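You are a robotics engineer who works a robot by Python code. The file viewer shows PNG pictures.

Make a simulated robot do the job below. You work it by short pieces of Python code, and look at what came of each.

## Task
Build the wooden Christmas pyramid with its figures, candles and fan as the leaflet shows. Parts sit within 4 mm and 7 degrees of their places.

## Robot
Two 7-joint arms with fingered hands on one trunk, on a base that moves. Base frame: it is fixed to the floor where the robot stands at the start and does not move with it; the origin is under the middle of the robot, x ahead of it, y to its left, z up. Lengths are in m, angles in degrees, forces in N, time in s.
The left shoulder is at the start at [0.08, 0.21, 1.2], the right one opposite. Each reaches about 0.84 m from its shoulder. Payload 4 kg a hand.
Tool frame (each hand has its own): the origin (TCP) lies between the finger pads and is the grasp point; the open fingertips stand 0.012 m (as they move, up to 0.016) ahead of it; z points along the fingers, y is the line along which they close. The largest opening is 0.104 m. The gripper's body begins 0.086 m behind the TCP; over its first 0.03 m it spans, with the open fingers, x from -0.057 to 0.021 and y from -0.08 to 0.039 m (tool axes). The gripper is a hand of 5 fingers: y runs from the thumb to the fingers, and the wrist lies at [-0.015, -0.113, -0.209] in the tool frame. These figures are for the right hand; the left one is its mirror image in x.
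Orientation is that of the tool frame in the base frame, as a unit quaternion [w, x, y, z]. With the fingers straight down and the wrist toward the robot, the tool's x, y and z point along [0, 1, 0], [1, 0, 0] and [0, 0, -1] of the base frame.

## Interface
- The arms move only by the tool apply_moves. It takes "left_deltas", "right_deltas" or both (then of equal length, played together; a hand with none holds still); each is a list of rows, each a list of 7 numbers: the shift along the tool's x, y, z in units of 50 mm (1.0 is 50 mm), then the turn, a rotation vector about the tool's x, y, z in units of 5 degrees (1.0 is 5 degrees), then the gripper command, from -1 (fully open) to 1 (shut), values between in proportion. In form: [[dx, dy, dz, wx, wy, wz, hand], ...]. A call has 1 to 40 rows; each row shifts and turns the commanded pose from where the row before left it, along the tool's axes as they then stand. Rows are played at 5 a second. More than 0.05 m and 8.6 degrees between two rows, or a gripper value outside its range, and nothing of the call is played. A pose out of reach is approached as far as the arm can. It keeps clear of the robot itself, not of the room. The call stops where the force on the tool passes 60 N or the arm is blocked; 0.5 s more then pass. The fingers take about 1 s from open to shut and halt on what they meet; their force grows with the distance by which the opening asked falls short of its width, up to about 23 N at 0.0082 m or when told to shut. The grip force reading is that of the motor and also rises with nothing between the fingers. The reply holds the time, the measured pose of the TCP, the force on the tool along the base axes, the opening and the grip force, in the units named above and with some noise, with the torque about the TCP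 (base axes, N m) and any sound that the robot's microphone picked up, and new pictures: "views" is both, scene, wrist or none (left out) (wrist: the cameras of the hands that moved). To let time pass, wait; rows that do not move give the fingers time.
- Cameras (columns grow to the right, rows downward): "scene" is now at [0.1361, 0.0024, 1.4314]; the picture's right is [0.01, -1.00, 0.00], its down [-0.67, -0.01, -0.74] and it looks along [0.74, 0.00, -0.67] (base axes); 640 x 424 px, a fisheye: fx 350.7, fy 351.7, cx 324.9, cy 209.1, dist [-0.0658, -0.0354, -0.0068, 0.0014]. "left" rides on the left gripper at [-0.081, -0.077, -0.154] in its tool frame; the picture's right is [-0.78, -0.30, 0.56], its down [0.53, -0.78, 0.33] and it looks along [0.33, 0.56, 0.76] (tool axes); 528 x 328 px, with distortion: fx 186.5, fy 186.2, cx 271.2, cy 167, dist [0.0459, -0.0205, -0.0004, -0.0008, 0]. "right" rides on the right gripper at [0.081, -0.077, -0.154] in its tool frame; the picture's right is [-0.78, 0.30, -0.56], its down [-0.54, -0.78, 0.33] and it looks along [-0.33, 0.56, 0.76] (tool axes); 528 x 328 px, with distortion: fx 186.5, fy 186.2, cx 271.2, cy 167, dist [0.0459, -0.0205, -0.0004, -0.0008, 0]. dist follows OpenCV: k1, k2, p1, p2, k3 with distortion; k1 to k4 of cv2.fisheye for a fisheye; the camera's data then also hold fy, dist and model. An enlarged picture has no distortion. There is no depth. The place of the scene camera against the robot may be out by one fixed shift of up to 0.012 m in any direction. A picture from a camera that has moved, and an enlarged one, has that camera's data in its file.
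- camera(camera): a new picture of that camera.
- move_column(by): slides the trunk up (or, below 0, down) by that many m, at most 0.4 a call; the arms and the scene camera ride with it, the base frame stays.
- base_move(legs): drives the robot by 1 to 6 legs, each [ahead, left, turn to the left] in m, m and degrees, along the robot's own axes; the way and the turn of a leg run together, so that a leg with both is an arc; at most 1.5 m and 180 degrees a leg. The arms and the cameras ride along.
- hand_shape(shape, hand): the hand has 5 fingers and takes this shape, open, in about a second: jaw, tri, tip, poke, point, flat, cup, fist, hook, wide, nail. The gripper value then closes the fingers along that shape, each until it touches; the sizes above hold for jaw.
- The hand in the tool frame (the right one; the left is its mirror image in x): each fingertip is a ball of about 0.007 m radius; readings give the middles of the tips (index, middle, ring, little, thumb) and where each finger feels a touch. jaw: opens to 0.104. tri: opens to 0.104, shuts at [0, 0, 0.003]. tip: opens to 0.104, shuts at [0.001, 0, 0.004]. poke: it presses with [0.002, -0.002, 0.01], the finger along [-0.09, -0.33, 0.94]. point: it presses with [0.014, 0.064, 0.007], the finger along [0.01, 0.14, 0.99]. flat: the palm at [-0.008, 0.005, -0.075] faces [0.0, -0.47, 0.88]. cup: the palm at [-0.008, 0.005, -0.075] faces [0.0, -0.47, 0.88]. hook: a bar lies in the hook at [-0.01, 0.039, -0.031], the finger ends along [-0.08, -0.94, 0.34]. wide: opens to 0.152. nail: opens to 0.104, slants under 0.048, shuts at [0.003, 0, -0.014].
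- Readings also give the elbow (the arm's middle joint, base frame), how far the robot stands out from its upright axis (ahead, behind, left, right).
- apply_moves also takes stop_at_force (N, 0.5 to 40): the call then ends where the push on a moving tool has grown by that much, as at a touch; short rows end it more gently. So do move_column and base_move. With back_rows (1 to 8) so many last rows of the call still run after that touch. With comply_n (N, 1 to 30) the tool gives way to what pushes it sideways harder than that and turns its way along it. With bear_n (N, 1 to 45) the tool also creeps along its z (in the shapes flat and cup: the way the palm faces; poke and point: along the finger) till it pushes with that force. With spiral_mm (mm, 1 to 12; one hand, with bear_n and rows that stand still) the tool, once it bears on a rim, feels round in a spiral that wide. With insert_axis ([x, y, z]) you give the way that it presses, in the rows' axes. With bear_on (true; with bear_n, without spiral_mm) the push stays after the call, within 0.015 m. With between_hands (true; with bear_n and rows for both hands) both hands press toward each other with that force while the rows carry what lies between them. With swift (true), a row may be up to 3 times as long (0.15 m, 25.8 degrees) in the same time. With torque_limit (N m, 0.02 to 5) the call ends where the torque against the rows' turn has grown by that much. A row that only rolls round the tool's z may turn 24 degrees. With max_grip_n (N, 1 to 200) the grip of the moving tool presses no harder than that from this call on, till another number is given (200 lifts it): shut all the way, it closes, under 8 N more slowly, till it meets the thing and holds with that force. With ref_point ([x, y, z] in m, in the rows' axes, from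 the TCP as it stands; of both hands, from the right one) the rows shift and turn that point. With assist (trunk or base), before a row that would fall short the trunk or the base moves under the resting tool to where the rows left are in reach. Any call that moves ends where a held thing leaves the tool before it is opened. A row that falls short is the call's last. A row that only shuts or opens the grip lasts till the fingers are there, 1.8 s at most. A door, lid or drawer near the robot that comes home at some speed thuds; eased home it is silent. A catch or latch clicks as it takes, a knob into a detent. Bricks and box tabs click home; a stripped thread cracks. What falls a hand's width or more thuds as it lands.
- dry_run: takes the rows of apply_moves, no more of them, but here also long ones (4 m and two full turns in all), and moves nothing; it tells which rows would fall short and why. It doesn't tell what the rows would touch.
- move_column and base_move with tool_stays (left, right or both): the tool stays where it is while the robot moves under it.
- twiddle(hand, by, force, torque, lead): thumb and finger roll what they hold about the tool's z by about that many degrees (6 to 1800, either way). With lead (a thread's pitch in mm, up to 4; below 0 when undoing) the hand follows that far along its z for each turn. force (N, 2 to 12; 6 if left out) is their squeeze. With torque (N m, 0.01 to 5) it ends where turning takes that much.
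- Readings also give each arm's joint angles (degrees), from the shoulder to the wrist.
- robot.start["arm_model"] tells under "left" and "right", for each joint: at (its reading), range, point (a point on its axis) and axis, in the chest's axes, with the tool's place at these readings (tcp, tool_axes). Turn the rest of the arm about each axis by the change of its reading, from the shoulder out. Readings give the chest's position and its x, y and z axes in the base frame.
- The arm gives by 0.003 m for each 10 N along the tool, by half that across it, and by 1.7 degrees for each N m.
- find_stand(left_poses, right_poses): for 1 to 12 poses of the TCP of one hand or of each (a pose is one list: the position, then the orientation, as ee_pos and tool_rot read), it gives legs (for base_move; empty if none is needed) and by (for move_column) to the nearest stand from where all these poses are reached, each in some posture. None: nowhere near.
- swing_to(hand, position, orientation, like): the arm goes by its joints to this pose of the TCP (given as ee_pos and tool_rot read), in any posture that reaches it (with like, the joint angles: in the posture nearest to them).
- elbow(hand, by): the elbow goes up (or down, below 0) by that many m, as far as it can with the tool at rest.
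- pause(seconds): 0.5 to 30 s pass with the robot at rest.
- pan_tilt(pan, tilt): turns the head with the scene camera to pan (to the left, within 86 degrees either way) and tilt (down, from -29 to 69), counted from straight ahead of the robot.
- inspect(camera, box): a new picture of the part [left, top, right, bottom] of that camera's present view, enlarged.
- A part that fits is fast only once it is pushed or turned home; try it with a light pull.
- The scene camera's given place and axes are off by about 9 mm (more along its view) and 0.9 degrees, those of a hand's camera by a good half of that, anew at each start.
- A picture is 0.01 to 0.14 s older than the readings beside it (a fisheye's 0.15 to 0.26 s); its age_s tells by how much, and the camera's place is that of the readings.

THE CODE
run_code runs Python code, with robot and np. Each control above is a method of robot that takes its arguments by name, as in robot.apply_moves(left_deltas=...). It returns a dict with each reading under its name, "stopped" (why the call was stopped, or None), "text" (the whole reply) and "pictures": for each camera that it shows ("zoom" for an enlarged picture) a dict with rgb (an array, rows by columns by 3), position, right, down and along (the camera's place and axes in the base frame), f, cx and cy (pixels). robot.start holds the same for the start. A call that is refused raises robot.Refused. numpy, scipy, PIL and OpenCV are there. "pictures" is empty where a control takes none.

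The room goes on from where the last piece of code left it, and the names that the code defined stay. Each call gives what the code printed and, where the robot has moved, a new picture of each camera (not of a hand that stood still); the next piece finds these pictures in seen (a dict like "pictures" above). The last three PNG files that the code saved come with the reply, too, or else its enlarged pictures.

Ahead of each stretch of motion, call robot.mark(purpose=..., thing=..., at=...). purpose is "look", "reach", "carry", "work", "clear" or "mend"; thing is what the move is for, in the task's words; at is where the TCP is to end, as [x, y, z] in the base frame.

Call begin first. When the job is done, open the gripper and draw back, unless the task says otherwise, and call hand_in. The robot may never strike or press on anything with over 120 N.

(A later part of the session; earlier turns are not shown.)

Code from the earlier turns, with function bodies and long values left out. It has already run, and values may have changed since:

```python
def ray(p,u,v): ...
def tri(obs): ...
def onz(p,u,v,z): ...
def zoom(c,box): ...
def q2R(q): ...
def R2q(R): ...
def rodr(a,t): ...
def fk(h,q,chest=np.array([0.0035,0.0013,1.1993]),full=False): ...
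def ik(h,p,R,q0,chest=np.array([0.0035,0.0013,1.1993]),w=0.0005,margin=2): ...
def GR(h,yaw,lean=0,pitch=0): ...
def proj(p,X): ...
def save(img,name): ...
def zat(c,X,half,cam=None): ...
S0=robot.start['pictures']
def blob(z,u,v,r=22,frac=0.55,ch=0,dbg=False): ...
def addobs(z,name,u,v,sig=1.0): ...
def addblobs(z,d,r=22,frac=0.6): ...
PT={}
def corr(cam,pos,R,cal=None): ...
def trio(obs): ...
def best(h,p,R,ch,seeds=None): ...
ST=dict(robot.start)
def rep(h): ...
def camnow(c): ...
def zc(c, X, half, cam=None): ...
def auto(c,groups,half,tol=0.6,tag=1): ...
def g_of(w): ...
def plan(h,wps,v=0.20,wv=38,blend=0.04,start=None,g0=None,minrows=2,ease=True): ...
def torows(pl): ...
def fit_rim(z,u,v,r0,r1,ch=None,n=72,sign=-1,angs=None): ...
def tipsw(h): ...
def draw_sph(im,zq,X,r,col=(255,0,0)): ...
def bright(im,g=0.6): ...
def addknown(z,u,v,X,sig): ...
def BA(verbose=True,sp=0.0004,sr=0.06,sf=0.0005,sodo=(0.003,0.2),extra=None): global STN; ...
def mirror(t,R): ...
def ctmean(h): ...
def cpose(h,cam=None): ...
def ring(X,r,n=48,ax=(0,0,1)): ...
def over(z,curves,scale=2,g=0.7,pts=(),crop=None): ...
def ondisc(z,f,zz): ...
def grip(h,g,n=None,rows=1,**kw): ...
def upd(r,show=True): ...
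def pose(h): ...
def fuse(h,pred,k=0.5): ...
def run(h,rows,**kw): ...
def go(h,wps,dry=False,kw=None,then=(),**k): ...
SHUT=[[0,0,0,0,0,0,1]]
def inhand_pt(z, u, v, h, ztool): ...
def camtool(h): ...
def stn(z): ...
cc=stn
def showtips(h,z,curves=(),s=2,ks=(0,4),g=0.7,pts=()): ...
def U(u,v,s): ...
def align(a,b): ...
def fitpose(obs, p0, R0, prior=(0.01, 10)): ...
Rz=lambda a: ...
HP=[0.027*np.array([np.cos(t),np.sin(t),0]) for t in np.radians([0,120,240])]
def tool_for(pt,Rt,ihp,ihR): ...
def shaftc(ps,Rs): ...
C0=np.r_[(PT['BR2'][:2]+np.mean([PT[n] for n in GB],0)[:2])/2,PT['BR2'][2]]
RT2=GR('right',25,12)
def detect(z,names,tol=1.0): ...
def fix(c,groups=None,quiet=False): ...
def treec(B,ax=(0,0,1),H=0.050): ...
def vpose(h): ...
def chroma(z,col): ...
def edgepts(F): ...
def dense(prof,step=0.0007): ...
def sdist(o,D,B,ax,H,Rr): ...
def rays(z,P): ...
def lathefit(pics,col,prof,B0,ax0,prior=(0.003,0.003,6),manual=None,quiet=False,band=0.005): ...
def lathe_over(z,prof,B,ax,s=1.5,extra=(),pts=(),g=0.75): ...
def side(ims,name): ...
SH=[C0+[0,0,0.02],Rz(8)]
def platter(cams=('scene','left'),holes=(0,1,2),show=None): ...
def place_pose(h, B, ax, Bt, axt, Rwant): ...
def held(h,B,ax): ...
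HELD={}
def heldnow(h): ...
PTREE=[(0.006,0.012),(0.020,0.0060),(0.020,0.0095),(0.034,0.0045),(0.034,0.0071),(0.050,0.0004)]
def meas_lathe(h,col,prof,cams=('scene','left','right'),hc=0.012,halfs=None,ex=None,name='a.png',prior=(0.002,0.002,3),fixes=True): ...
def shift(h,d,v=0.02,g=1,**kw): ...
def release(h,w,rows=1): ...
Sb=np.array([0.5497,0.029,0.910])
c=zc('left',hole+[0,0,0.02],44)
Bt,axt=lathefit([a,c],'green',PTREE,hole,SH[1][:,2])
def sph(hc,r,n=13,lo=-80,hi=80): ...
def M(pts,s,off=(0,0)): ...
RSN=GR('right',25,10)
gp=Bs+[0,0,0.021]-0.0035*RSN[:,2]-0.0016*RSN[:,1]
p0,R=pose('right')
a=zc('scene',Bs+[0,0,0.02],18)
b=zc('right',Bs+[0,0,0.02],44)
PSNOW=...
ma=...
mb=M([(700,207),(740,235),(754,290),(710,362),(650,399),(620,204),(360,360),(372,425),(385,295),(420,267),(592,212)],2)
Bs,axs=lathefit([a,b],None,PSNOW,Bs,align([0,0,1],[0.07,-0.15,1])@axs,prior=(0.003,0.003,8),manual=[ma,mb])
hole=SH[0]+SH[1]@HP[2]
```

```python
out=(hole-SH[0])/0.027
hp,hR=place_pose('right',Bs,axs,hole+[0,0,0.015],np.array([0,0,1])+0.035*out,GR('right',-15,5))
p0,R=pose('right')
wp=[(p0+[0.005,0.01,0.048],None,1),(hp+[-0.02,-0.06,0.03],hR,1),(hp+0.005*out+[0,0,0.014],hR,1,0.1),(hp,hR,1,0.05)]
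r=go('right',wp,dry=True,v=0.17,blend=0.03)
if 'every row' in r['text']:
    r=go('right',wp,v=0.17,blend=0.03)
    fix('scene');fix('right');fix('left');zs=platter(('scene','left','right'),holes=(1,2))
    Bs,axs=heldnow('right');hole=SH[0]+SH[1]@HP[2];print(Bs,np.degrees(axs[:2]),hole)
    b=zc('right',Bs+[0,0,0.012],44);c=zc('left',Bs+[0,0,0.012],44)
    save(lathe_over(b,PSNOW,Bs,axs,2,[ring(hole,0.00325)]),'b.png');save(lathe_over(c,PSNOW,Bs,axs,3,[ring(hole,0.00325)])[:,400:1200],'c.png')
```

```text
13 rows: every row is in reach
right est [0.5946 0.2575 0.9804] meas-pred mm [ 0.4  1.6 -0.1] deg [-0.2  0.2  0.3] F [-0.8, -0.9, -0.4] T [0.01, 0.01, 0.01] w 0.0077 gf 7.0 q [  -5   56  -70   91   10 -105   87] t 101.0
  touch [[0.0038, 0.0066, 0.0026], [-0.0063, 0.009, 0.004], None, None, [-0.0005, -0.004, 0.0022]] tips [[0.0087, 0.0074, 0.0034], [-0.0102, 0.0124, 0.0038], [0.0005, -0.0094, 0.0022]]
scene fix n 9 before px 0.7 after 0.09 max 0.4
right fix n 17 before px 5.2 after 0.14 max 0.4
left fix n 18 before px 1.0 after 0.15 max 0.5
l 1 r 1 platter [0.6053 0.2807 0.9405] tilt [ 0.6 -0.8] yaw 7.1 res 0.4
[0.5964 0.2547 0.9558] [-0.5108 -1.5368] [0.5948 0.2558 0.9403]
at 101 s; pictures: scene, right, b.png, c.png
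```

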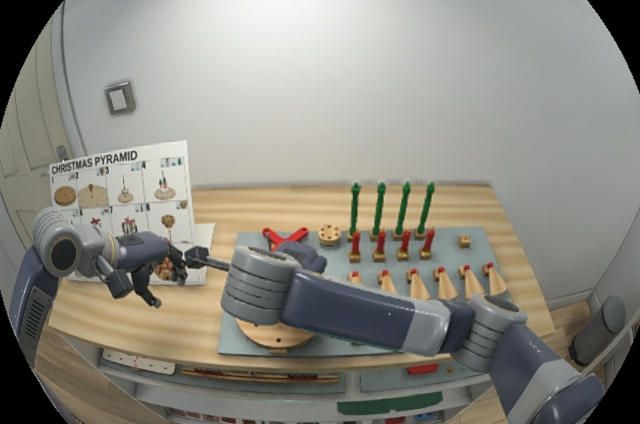

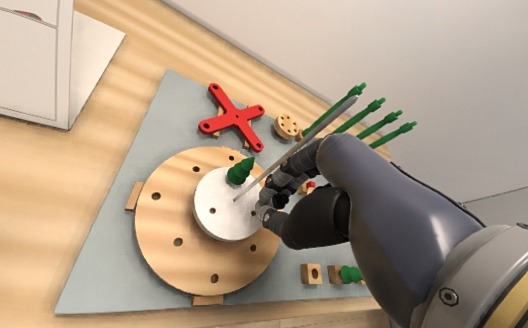

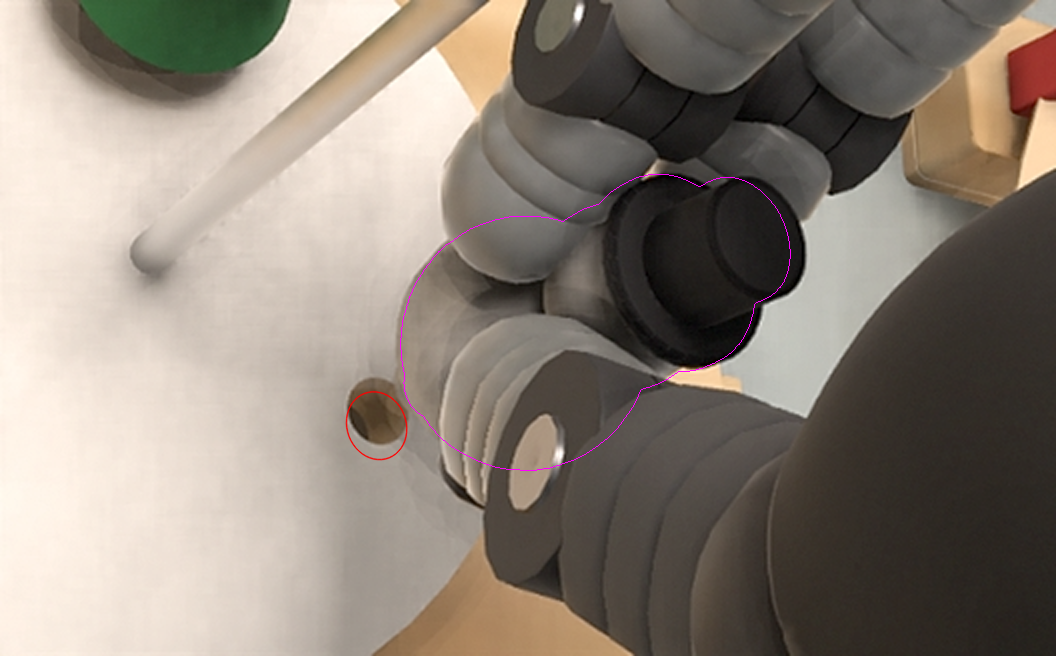

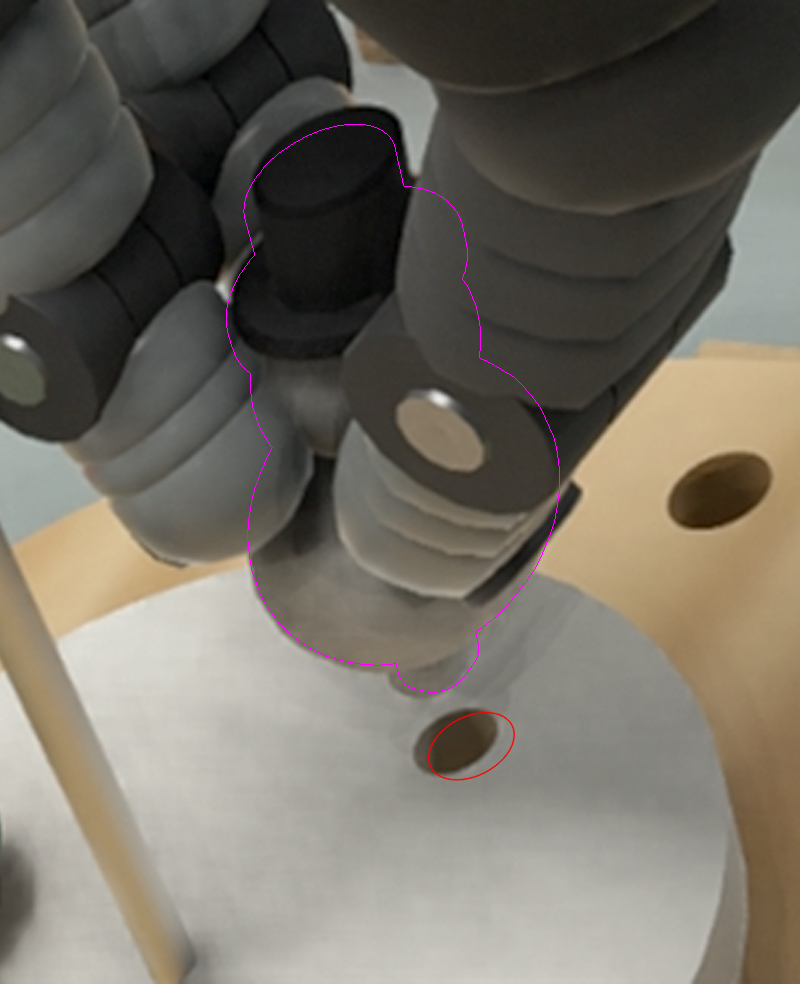

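```python
hole,e=tri([(cc(b),*U(376,411,2)),(cc(c),*U(856,741,3))]);print(hole,e)
mb=M([(750,177),(790,203),(805,255),(790,295),(752,335),(700,367),(665,175),(630,188),(397,340),(410,285),(440,250)],2)
mc=M([(370,106),(400,125),(310,127),(262,165),(231,310),(238,345),(252,570),(280,628),(330,660),(370,668),(390,682),(420,697),(455,680)],3,(400,0))
Bs,axs=lathefit([b,c],None,PSNOW,Bs,axs,prior=(0.002,0.002,4),manual=[mb,mc]);held('right',Bs,axs)
tip=Bs-0.008*axs;print('to go',(hole-tip)*1e3)
side([lathe_over(b,PSNOW,Bs,axs,1.5,[ring(hole,0.00325)]),lathe_over(c,PSNOW,Bs,axs,2,[ring(hole,0.00325)])[:,250:800]],'a.png')
```

```text
[0.5958 0.2562 0.941 ] [0.1, 0.1]
lathe B [0.596  0.2557 0.956 ] tilt deg [ 0.6 -5.3] sd [0.47 0.47 0.72] [0.66 0.6 ] inl [1.0, 0.77]
to go [-0.1033 -0.232  -7.0576]
at 101 s; pictures: a.png
```

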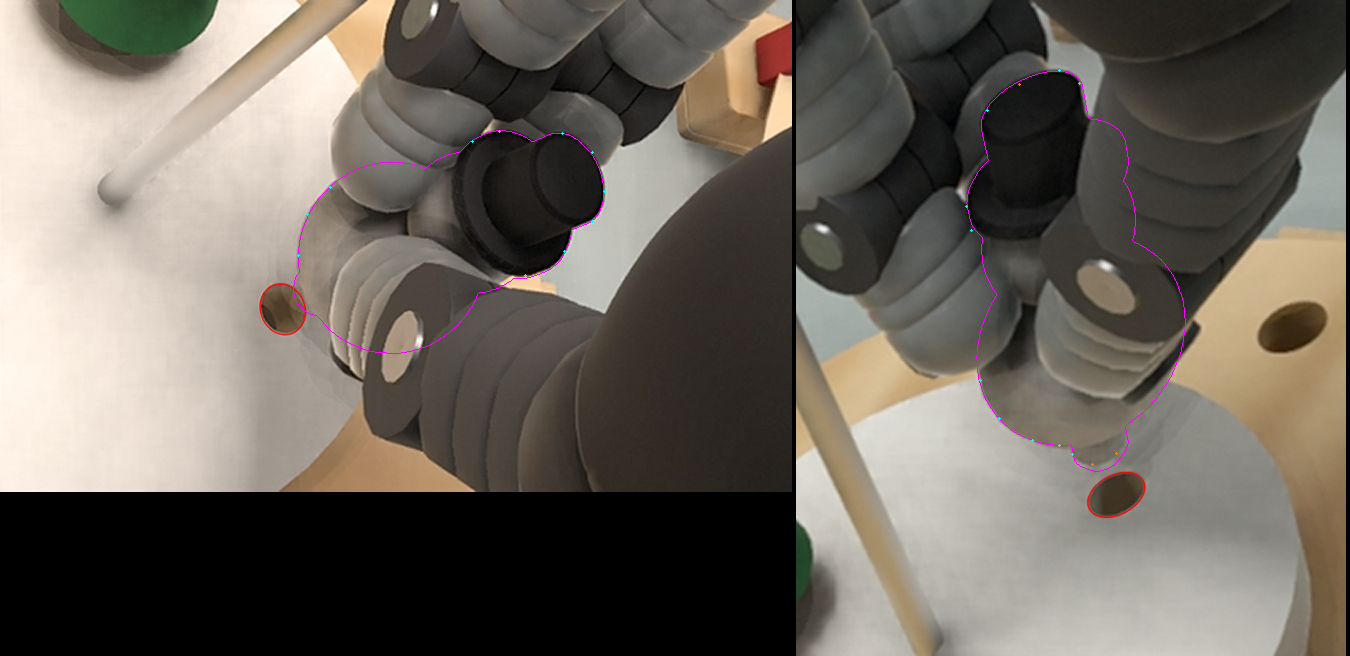

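```python
def rigid(h,pt,newpt,Rw):
    # tool pose after turning by Rw about pt and taking pt to newpt (relative to the present estimate)
    pv,Rv=vpose(h);p,R=pose(h)
    return p+(newpt+Rw@(pv-pt)-pv),Rw@R
Rw=align(axs,axs+[0,0.025,0])
w1=rigid('right',tip,hole+[0,0.0002,0.001],Rw);w2=rigid('right',tip,hole+[0,0.0004,-0.011],Rw)
r=go('right',[(w1[0],w1[1],1,0.012),(w2[0],w2[1],1,0.012)],blend=0,kw=dict(stop_at_force=2.5))
fix('right');fix('left')
Bs,axs=heldnow('right');print(Bs,np.degrees(axs[:2]),hole)
b=zc('right',Bs+[0,0,0.012],60);c=zc('left',Bs+[0,0,0.012],44)
save(lathe_over(b,PSNOW,Bs,axs,2,[ring(hole,0.00325)]),'b.png');save(lathe_over(c,PSNOW,Bs,axs,3,[ring(hole,0.00325)])[:,200:1200],'c.png')
```

```text
right est [0.5945 0.2581 0.9626] meas-pred mm [ 0.  -0.9  0.5] deg [-0.  -0.2 -0. ] F [0.8, 0.2, -0.8] T [0.01, -0.01, 0.01] w 0.0072 gf 7.3 q [  -5   54  -71   89    8 -104   88] t 103.1
  touch [[0.0044, 0.006, 0.001], [-0.0061, 0.009, 0.0041], None, None, [-0.0019, -0.0036, 0.0021]] tips [[0.009, 0.0069, 0.0027], [-0.0102, 0.0124, 0.0038], [0.0005, -0.0094, 0.0022]]
right fix n 17 before px 4.2 after 0.16 max 0.5
left fix n 11 before px 1.2 after 0.21 max 0.5
[0.5958 0.2561 0.9387] [ 0.4419 -3.9936] [0.5958 0.2562 0.941 ]
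at 103 s; pictures: scene, right, b.png, c.png
```

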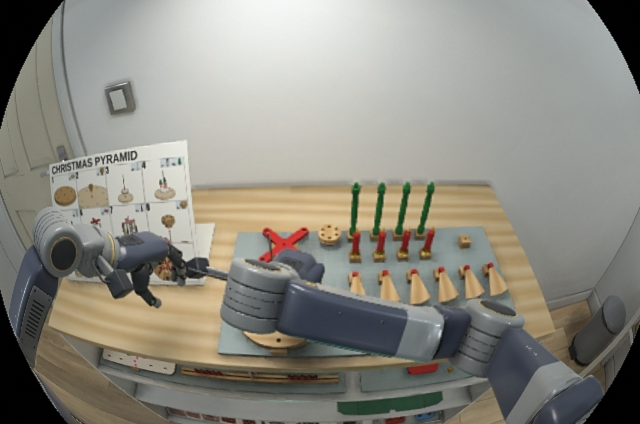

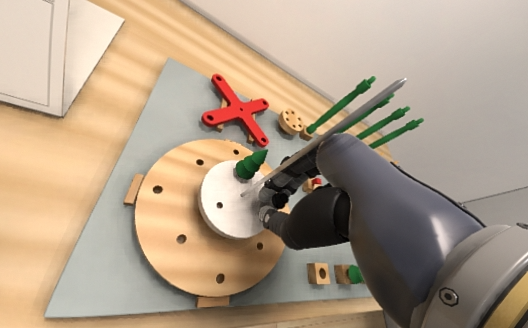

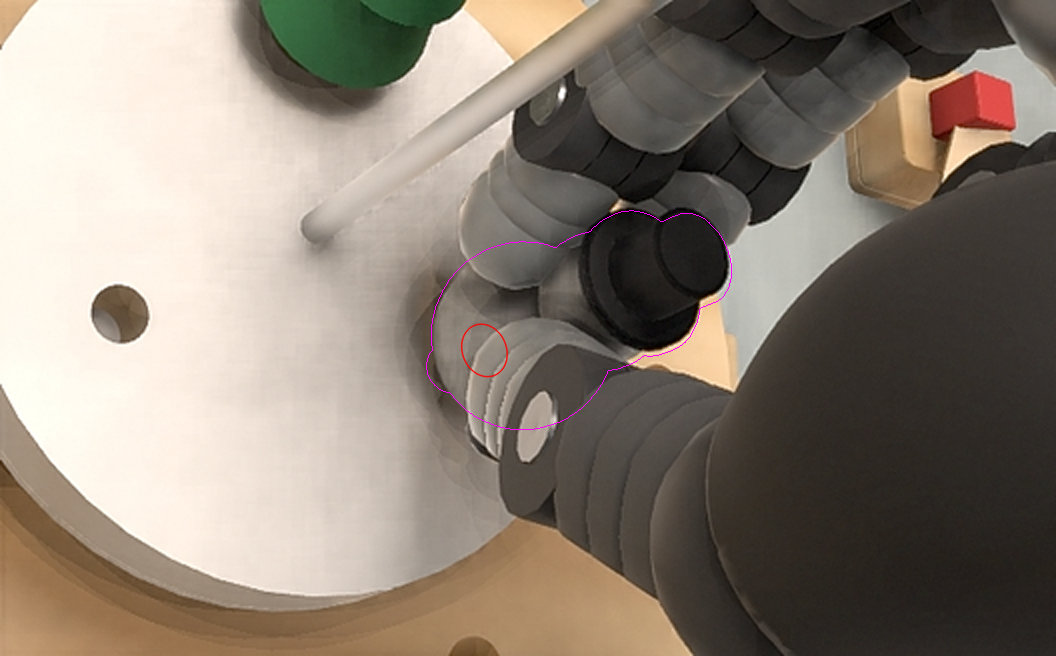

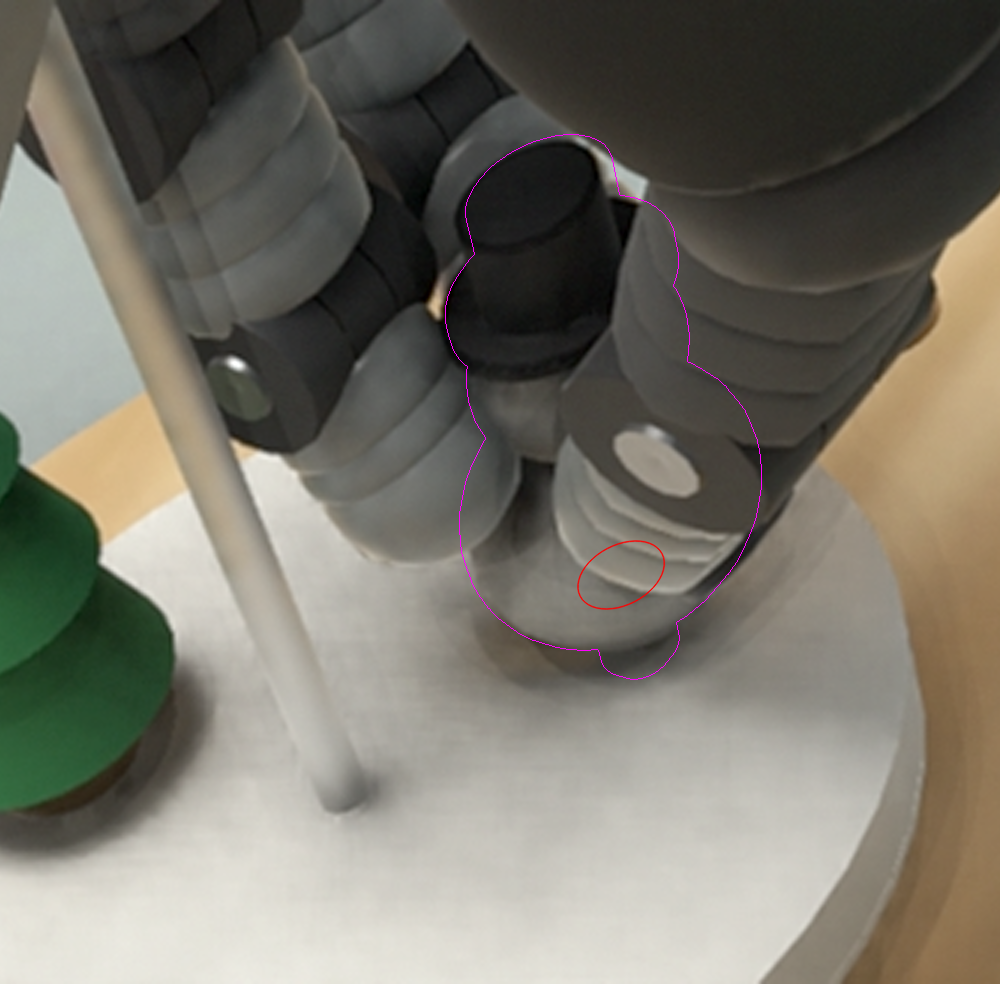

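```python
def campix(h,p,R,X):
    t,Q=ctmean(h);Rc=R@Q;q=dict(S0[h]);q['position']=np.array(p)+R@t;q['right'],q['down'],q['along']=Rc.T
    return proj(q,np.array(X,float)).round(0).tolist()
print(PT['T1'],PT['T2'],PT['T3'],PT['T4'])
ch=np.array(ST['chest position'])
for p_,yaw,lean in [([0.803,-0.017,1.085],50,0),([0.803,-0.017,1.085],70,0),([0.803,-0.017,1.085],50,15),([0.76,-0.03,1.10],50,10),([0.74,-0.03,1.10],55,15),([0.72,-0.02,1.10],50,20)]:
    b_=best('right',p_,GR('right',yaw,lean),ch)
    print(p_,yaw,lean,campix('right',p_,GR('right',yaw,lean),[[0.588,0.303,0.94],[0.588,0.303,1.0]]),None if b_ is None else b_[1].round(0))
```

```text
[0.797  0.1402 1.0487] [0.7996 0.0885 1.0487] [0.8018 0.0366 1.0487] [ 0.8041 -0.0152  1.0487]
[0.803, -0.017, 1.085] 50 0 [[10.0, 14.0], [10.0, -20.0]] [ 26.  84. -58.  40.  85. -76. -42.]
[0.803, -0.017, 1.085] 70 0 [[119.0, 12.0], [117.0, -27.0]] [ 17.  92. -75.  15. 112. -85. -73.]
[0.803, -0.017, 1.085] 50 15 [[63.0, 83.0], [41.0, 49.0]] [ 15.  92. -75.   6. 114. -85. -54.]
[0.76, -0.03, 1.1] 50 10 [[84.0, 67.0], [70.0, 33.0]] [ 34.  91. -77.  43. 112. -77. -39.]
[0.74, -0.03, 1.1] 55 15 [[131.0, 82.0], [121.0, 53.0]] [ 33.  90. -76.  40. 116. -84. -44.]
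[0.72, -0.02, 1.1] 50 20 [[137.0, 103.0], [126.0, 77.0]] [ 38.  88. -76.  48. 117. -82. -34.]
at 103 s; pictures: none, as the robot has not moved
```

```python
p0,R=pose('right')
RW=np.array([0.76,-0.02,1.10]);RRW=GR('right',48,12)
robot.mark(purpose='clear',thing='snowman',at=[float(x) for x in RW])
release('right',0.034)
r=go('right',[(p0+[-0.001,-0.003,0.03],None,None,0.07),(p0+[-0.003,-0.03,0.06],None,None,0.1),([0.66,0.10,1.10],GR('right',20,10),None),(RW,RRW,None)],blend=0.03,v=0.2)
fix('scene');fix('left');fix('right');zs=platter(('scene','left','right'),holes=(1,))
T1b=np.array([0.5462,0.084,0.9113])
a=zc('scene',T1b+[0,0,0.025],20);Bt,axt=lathefit([a],'green',PTREE,T1b,[0,0,1],prior=(0.003,0.0005,0.5))
RT1=GR('left',-40,12)
robot.mark(purpose='reach',thing='tree',at=[float(x) for x in Bt+[0,0,0.02]])
r=go('left',[([0.495,0.28,1.03],None,g_of(0.04)),(Bt+[-0.005,0.02,0.10],RT1,None),(Bt+[0,0,0.075],RT1,g_of(0.038),0.08)],blend=0.05,v=0.2)
fix('left')
b=zc('left',Bt+[0,0,0.025],44)
Bt,axt=lathefit([a,b],'green',PTREE,Bt,[0,0,1],prior=(0.002,0.002,2))
side([lathe_over(a,PTREE,Bt,axt,0.8),lathe_over(b,PTREE,Bt,axt,1.5)],'a.png');side([over(z,[ring(SH[0]+SH[1]@HP[k],0.00325) for k in range(3)],scale=1) for z in zs],'b.png')
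```

```text
>> left_mean force: [0.09, 0.14, -0.09]
  >> right_mean force: [-0.02, -0.13, -0.11]
right est [0.5945 0.2579 0.9627] meas-pred mm [-0.  -0.5  0.3] deg [-0.  -0.1 -0. ] F [0.2, -1.1, 0.2] T [-0.03, -0.01, 0.0] w 0.0325 gf 0.1 q [  -5   54  -71   89    8 -104   88] t 104.8
right est [ 0.7603 -0.0202  1.0983] meas-pred mm [ 0.4 -0.3 -2.4] deg [0.1 0.1 0.1] F [-0.4, 0.2, -0.7] T [0.01, 0.0, -0.02] w 0.0326 gf 0.0 q [ 27  78 -40  45  76 -91 -35] t 108.7
scene fix n 17 before px 0.6 after 0.16 max 0.4
left fix n 18 before px 1.6 after 0.18 max 0.8
right fix n 16 before px 0.7 after 0.18 max 0.6
s 1 l 1 platter [0.6055 0.2803 0.9404] tilt [ 0.9 -1.4] yaw 7.5 res 0.4
lathe B [0.5469 0.0837 0.9114] tilt deg [0.2 0. ] sd [0.3  0.15 0.49] [0.34 0.32] inl [0.85]
left est [0.547  0.0838 0.986 ] meas-pred mm [ 0.1  0.1 -0.5] deg [ 0.2  0.1 -0.2] F [0.2, 0.0, -0.2] T [-0.03, 0.01, 0.02] w 0.0387 gf 0.0 q [ 17  64 -81  99  51 -66  43] t 111.7
left fix n 2 before px 3.3 after 0.15 max 0.2
lathe B [0.5475 0.0836 0.9102] tilt deg [ 0.6 -0.1] sd [0.35 0.13 0.72] [0.36 0.31] inl [0.84, 0.74]
at 112 s; pictures: scene, right, left, a.png, b.png
```

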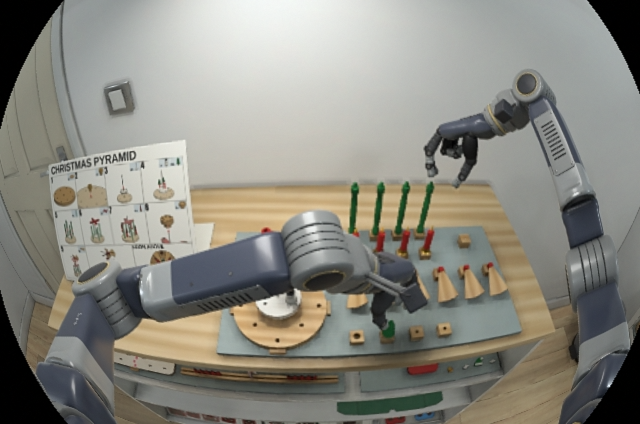

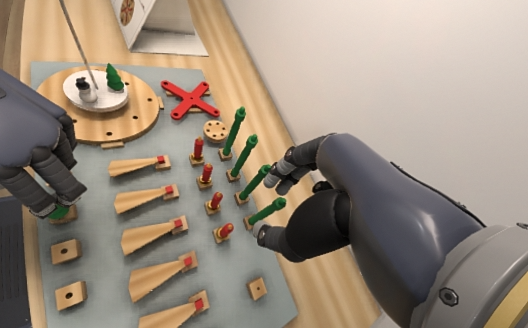

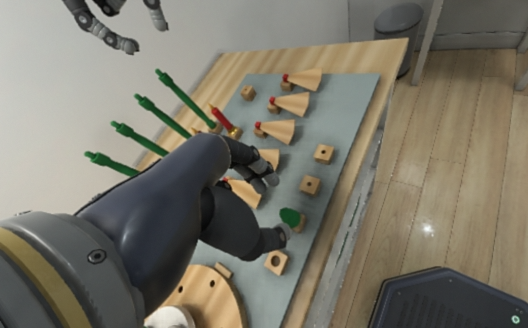

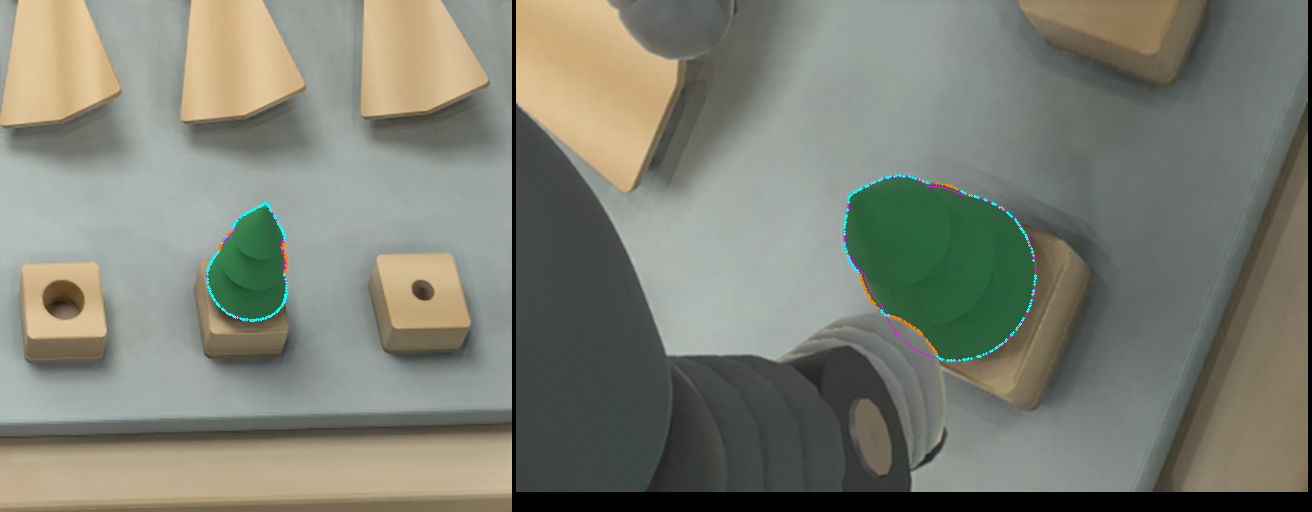

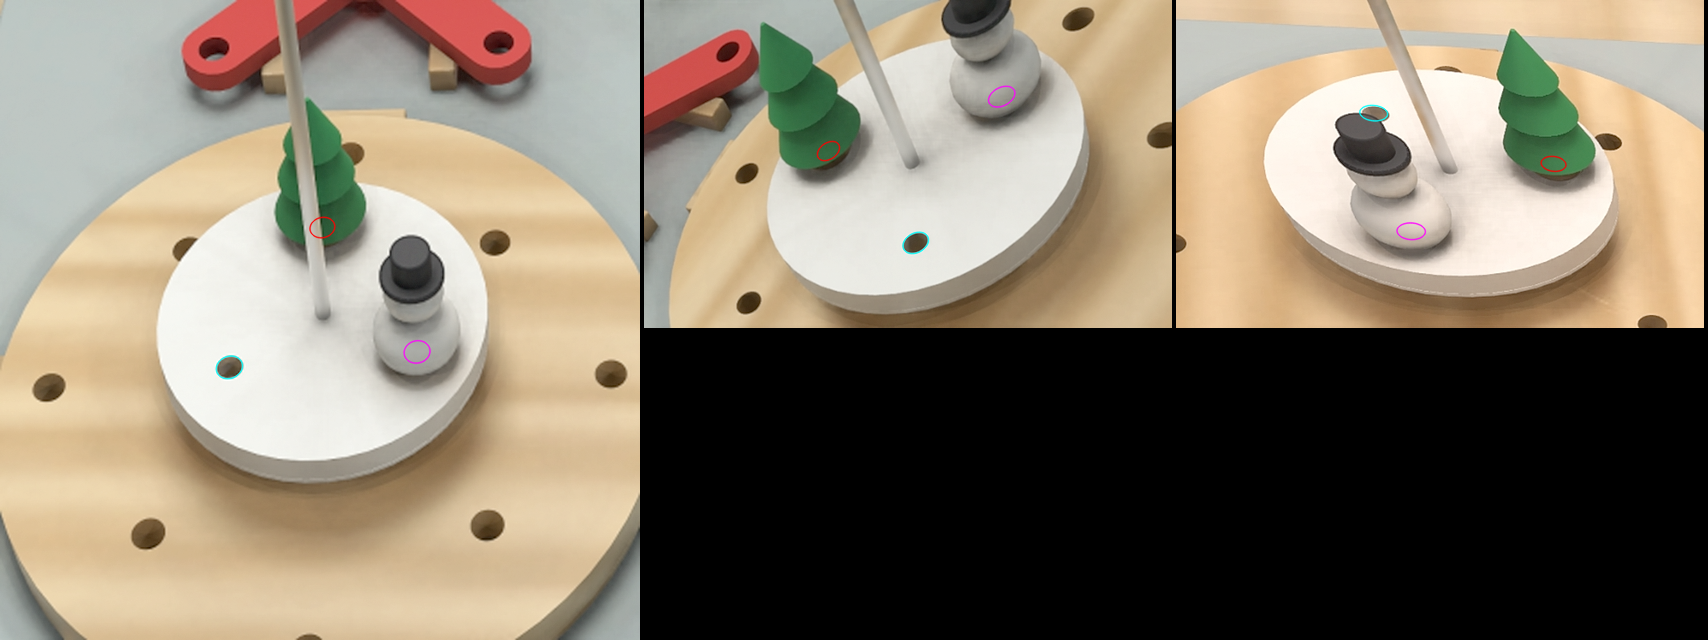

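```python
Bt=np.array([0.5471,0.0837,0.9112])
gp=Bt+[0,0,0.016]-0.0035*RT1[:,2]-0.0008*RT1[:,1]
r=go('left',[(gp+[0,0,0.03],RT1,g_of(0.036)),(gp,RT1,g_of(0.036),0.05)],v=0.08,blend=0.01,then=SHUT,kw=dict(max_grip_n=12))
fix('left');held('left',Bt,np.array([0,0,1.]))
p0,R=pose('left')
robot.mark(purpose='carry',thing='tree',at=[0.589,0.302,0.962])
if ST.get('left_touch') and sum(t is not None for t in ST['left_touch'])>=3:
    r=go('left',[(p0+[0,0,0.012],None,1,0.025),(p0+[0,0,0.03],None,1,0.05)],blend=0)
Bt,axt=meas_lathe('left','green',PTREE,prior=(0.003,0.002,6));print(HELD['left'])
```

```text
left est [0.5474 0.0847 0.9305] meas-pred mm [ 1.  -0.1 -0.3] deg [ 0.1  0.1 -0.1] F [1.6, -1.2, -0.1] T [-0.01, -0.01, 0.01] w 0.012 gf 11.9 q [ 19  58 -86  96  45 -60  41] t 114.8
  touch [[-0.0059, 0.0083, 0.0048], [0.0061, 0.0104, 0.0091], None, None, [-0.0001, -0.0099, 0.0034]] tips [[-0.0089, 0.0123, 0.0053], [0.0086, 0.014, 0.0042], [-0.0002, -0.0147, 0.0031]]
left fix n 1 before px 4.9 after 0.17 max 0.2
left est [0.5473 0.0851 0.9605] meas-pred mm [-0.2  0.9  0.1] deg [ 0.2  0.1 -0.2] F [0.6, 0.4, 0.5] T [-0.01, 0.03, 0.03] w 0.0118 gf 11.7 q [ 18  62 -84  98  48 -63  42] t 116.5
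  touch [[-0.0064, 0.0074, 0.0044], [0.0063, 0.0091, 0.0073], None, None, [0.0018, -0.0103, 0.0026]] tips [[-0.0091, 0.0116, 0.0042], [0.0088, 0.0128, 0.0039], [0.0007, -0.0156, 0.0033]]
lathe B [0.5444 0.0851 0.942 ] tilt deg [4.4 4.1] sd [0.19 0.1  0.3 ] [0.55 0.32] inl [0.5, 0.64, 0.68]
(array([ 0.0022, -0.0012,  0.0186]), array([-0.1038,  0.0067, -0.9946]))
at 116 s; pictures: scene, left, a.png
```

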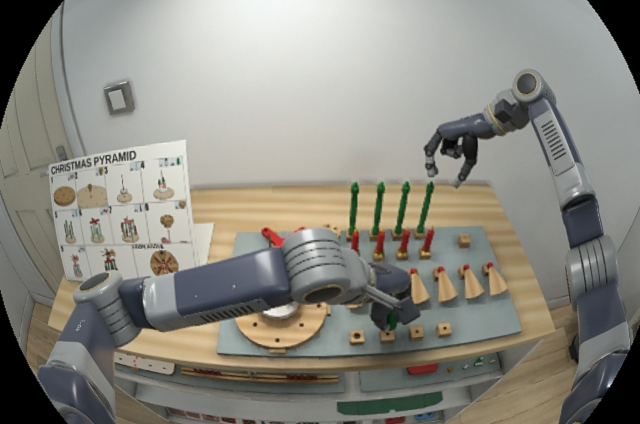

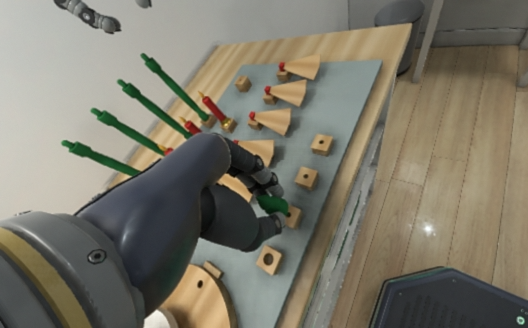

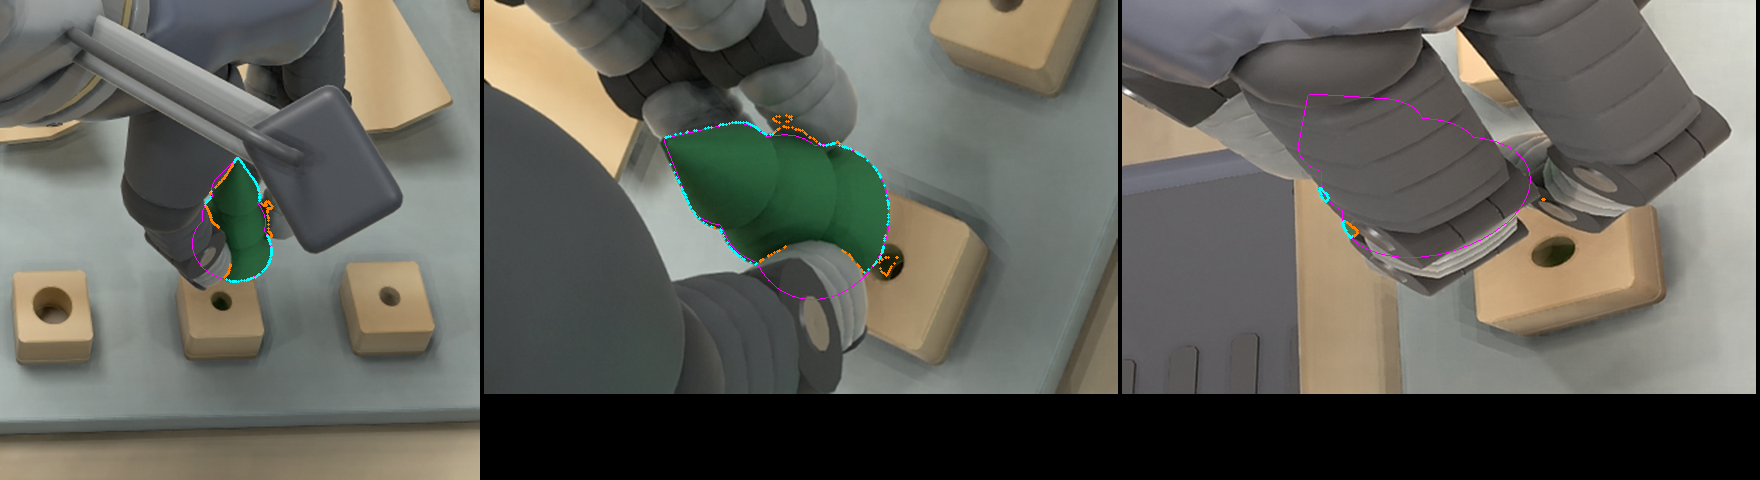

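```python
hole=SH[0]+SH[1]@HP[1];out=(hole-SH[0])/0.027;print(hole)
hp,hR=place_pose('left',Bt,axt,hole+[0,0,0.016],np.array([0,0,1])+0.02*out,GR('left',25,7))
print([(hR.T@(SH[0]+SH[1][:,2]*h-hp)*1e3).round(0) for h in (0.025,0.06,0.11,0.16)])
p0,R=pose('left')
wp=[(p0+[-0.02,0.03,0.035],None,1),([0.505,0.24,1.0],GR('left',0,8),1),([0.53,0.335,0.998],hR,1),(hp+0.012*out+[0,0,0.014],hR,1,0.1),(hp,hR,1,0.05)]
r=go('left',wp,dry=True,v=0.17,blend=0.04)
if 'every row' in r['text']:
    r=go('left',wp,v=0.17,blend=0.04)
    Bt,axt=meas_lathe('left','green',PTREE,ex=lambda B,ax:[ring(hole,0.00325),ring(B-0.009*ax,0.003)])
    print('to go',(hole-(Bt-0.009*axt))*1e3)
```

```text
[0.5891 0.3017 0.9412]
[array([-26.,   5.,  14.]), array([-31.,   5., -21.]), array([-39.,   6., -70.]), array([ -46.,    7., -120.])]
16 rows: every row is in reach
left est [0.5889 0.3024 0.9754] meas-pred mm [-1.6  0.3 -0.7] deg [0.  0.  0.2] F [0.0, -0.1, -0.9] T [0.04, 0.02, -0.02] w 0.0118 gf 12.0 q [  38   57  -86  114   22 -100   89] t 120.0
  touch [[-0.0063, 0.0068, 0.0056], [0.0051, 0.0086, 0.0074], None, None, [-0.0002, -0.0106, 0.0041]] tips [[-0.0091, 0.0116, 0.0042], [0.0088, 0.0128, 0.0039], [0.0002, -0.0165, 0.0029]]
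lathe B [0.5873 0.3015 0.9567] tilt deg [-0.7  1.8] sd [0.09 0.17 0.2 ] [0.35 0.44] inl [0.37, 0.83, 0.55]
to go [ 1.6644  0.4961 -6.4932]
at 120 s; pictures: scene, left, a.png
```

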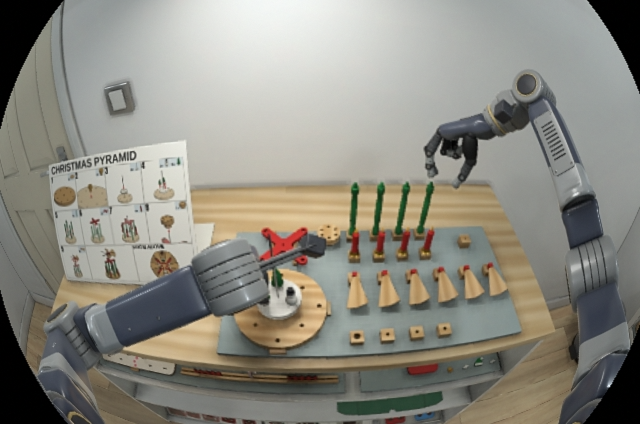

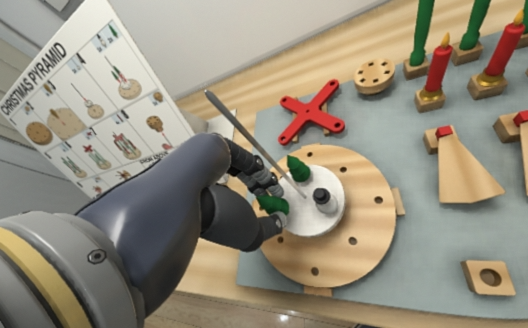

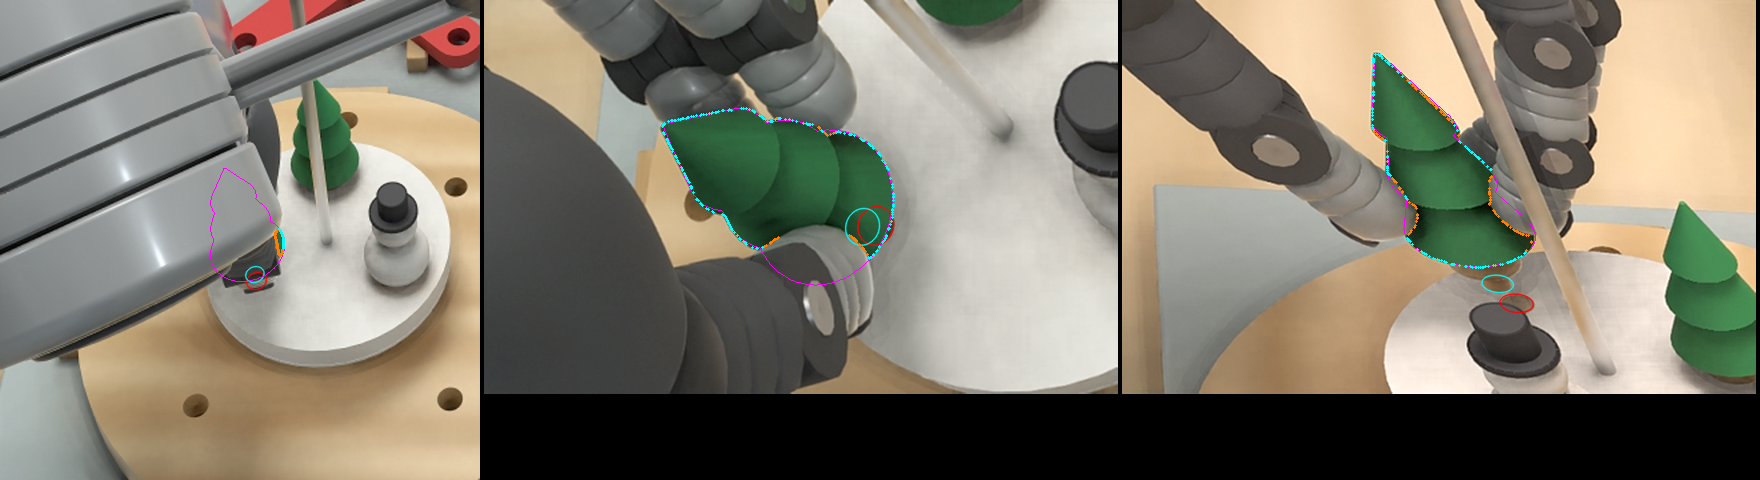

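```python
tip=Bt-0.009*axt;r=shift('left',hole+[0,0,0.002]-tip)
Bt,axt=meas_lathe('left','green',PTREE,cams=('left','right'),ex=lambda B,ax:[ring(hole,0.00325),ring(B-0.009*ax,0.003)])
d=hole-(Bt-0.009*axt);print('to go',d*1e3)
if np.hypot(*d[:2])<0.0011:
    p0,R=pose('left')
    r=go('left',[(p0+d,None,1,0.012),(p0+d+[0,0,-0.0125],None,1,0.012)],blend=0,kw=dict(stop_at_force=2.5))
    Bt,axt=meas_lathe('left','green',PTREE,cams=('left','right'),name='b.png');print('vs hole',(Bt-hole)*1e3)
```

```text
left est [0.5903 0.3025 0.971 ] meas-pred mm [-0.7 -0.9  0.3] deg [-0.  -0.1  0.1] F [1.2, 0.5, -0.6] T [0.0, -0.01, 0.0] w 0.0118 gf 12.3 q [  38   57  -86  114   21 -100   88] t 120.8
  touch [[-0.0052, 0.0068, 0.0056], [0.0047, 0.0089, 0.0078], None, None, [-0.0008, -0.0115, 0.0038]] tips [[-0.0091, 0.0116, 0.0042], [0.0088, 0.0128, 0.0039], [0.0002, -0.0165, 0.0029]]
lathe B [0.5893 0.3015 0.9525] tilt deg [-0.9  2. ] sd [0.09 0.18 0.22] [0.37 0.44] inl [0.85, 0.62]
to go [-0.303   0.4838 -2.3482]
STOPPED: stopped in row 8 (left hand): the force on the tool changed by as much as was asked; the commanded pose now lies on the row's line, as far along as the tool got
left est [0.5901 0.3033 0.96  ] meas-pred mm [0.1 0.2 3.8] deg [0. 0. 0.] F [0.0, 0.5, 0.4] T [0.04, -0.02, 0.03] w 0.012 gf 12.0 q [ 39  56 -88 113  20 -98  89] t 122.9
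  touch [[-0.0065, 0.0076, 0.004], [0.0063, 0.0085, 0.0083], None, None, [-0.0004, -0.0105, 0.0039]] tips [[-0.0091, 0.0116, 0.0042], [0.0093, 0.0119, 0.0039], [0.001, -0.0154, 0.0032]]
lathe B [0.5891 0.3031 0.9415] tilt deg [0.  1.3] sd [0.09 0.19 0.24] [0.36 0.48] inl [0.85, 0.55]
vs hole [0.0252 1.4096 0.3474]
at 123 s; pictures: scene, left, a.png, b.png
```

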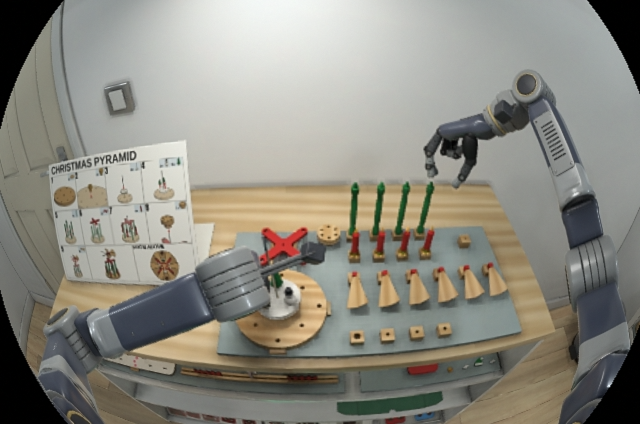

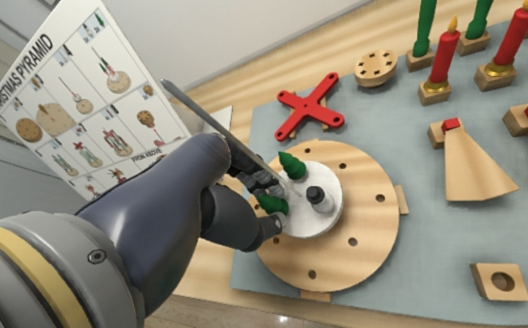

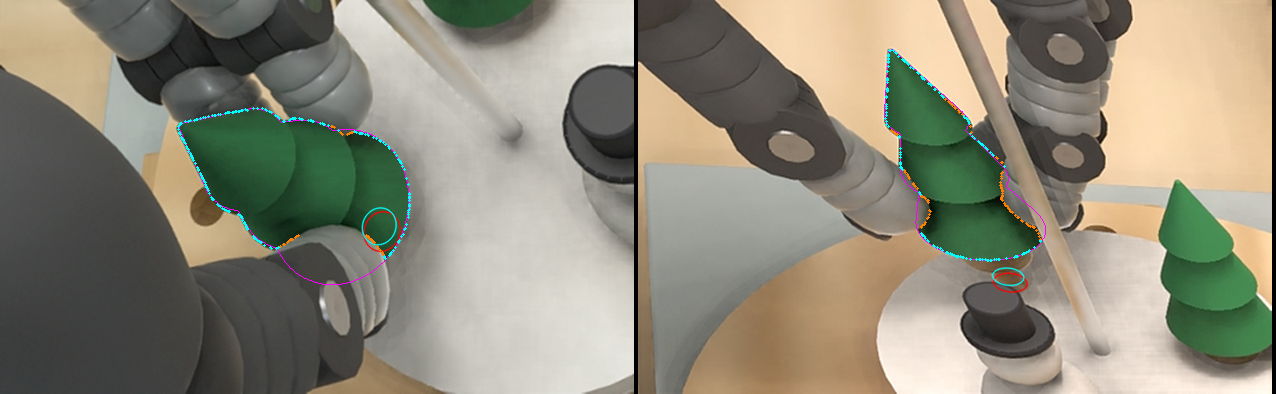

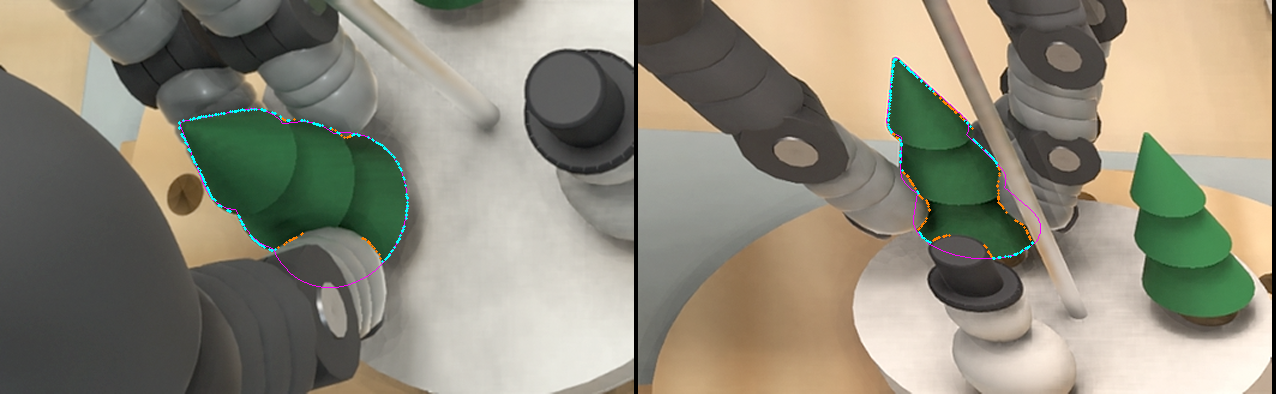

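```python
p0,R=pose('left')
LS=np.array([0.55,0.45,1.04]);RLS=GR('left',-20,8)
robot.mark(purpose='clear',thing='tree',at=[float(x) for x in LS])
release('left',0.036)
r=go('left',[(p0+[-0.002,0.003,0.03],None,None,0.07),(p0+[-0.018,0.025,0.06],None,None,0.1),(LS,RLS,None)],blend=0.025,v=0.18)
fix('scene');fix('left');fix('right')
zs=[zc('scene',SH[0]+[0,0,0.02],22),zc('left',SH[0]+[0,0,0.02],55),zc('right',SH[0]+[0,0,0.02],44)]
for k in(0,1):
    hole=SH[0]+SH[1]@HP[k];B,ax=lathefit(zs,'green',PTREE,hole+[0,0,0.001],[0,0,1]);print((B-C0)*1e3,np.hypot(*(B-C0)[:2]))
side([over(z,[],scale=1) for z in zs],'a.png')
PPOST=[(0,0.008),(0.016,0.008),(0.018,0.006),(0.06,0.0072),(0.112,0.0058),(0.114,0.008),(0.128,0.008),(0.128,0.004),(0.137,0.004),(0.1395,0.002)]
Pb=np.r_[PT['T4'][:2],0.910];z0=np.array([0,0,1.])
a=zc('scene',Pb+[0,0,0.07],36);b=zc('right',Pb+[0,0,0.08],50)
save(lathe_over(a,PPOST,Pb,z0,2)[:,300:1000],'b.png');save(lathe_over(b,PPOST,Pb,z0,2.5),'c.png')
```

```text
>> left_mean force: [-0.25, -0.08, 0.12]
  >> right_mean force: [0.02, 0.11, 0.01]
left est [0.5901 0.3032 0.9599] meas-pred mm [ 0.1 -0.2 -0.1] deg [-0. -0. -0.] F [0.0, -0.6, 0.0] T [0.0, 0.0, 0.0] w 0.0362 gf 0.1 q [ 39  56 -88 113  20 -98  89] t 124.4
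left est [0.5504 0.4511 1.0393] meas-pred mm [ 0.6  1.6 -1. ] deg [0. 0. 0.] F [-0.2, -0.4, 0.7] T [-0.02, 0.01, -0.01] w 0.0362 gf 0.0 q [ 81  64 -74 114  75 -76   8] t 127.8
scene fix n 17 before px 0.3 after 0.16 max 0.4
left fix n 18 before px 1.5 after 0.15 max 0.5
right fix n 17 before px 0.5 after 0.19 max 1.1
lathe B [0.6322 0.2852 0.942 ] tilt deg [-0.2  1.2] sd [0.07 0.08 0.11] [0.27 0.31] inl [0.62, 0.89, 0.98]
[27.1721  4.0932 21.5382] 0.027478714105387485
lathe B [0.589  0.303  0.9415] tilt deg [-0.   1.3] sd [0.08 0.08 0.12] [0.27 0.28] inl [0.92, 0.92, 0.72]
[-15.9643  21.9392  20.9725] 0.0271327082936282
at 128 s; pictures: scene, left, a.png, b.png, c.png
```

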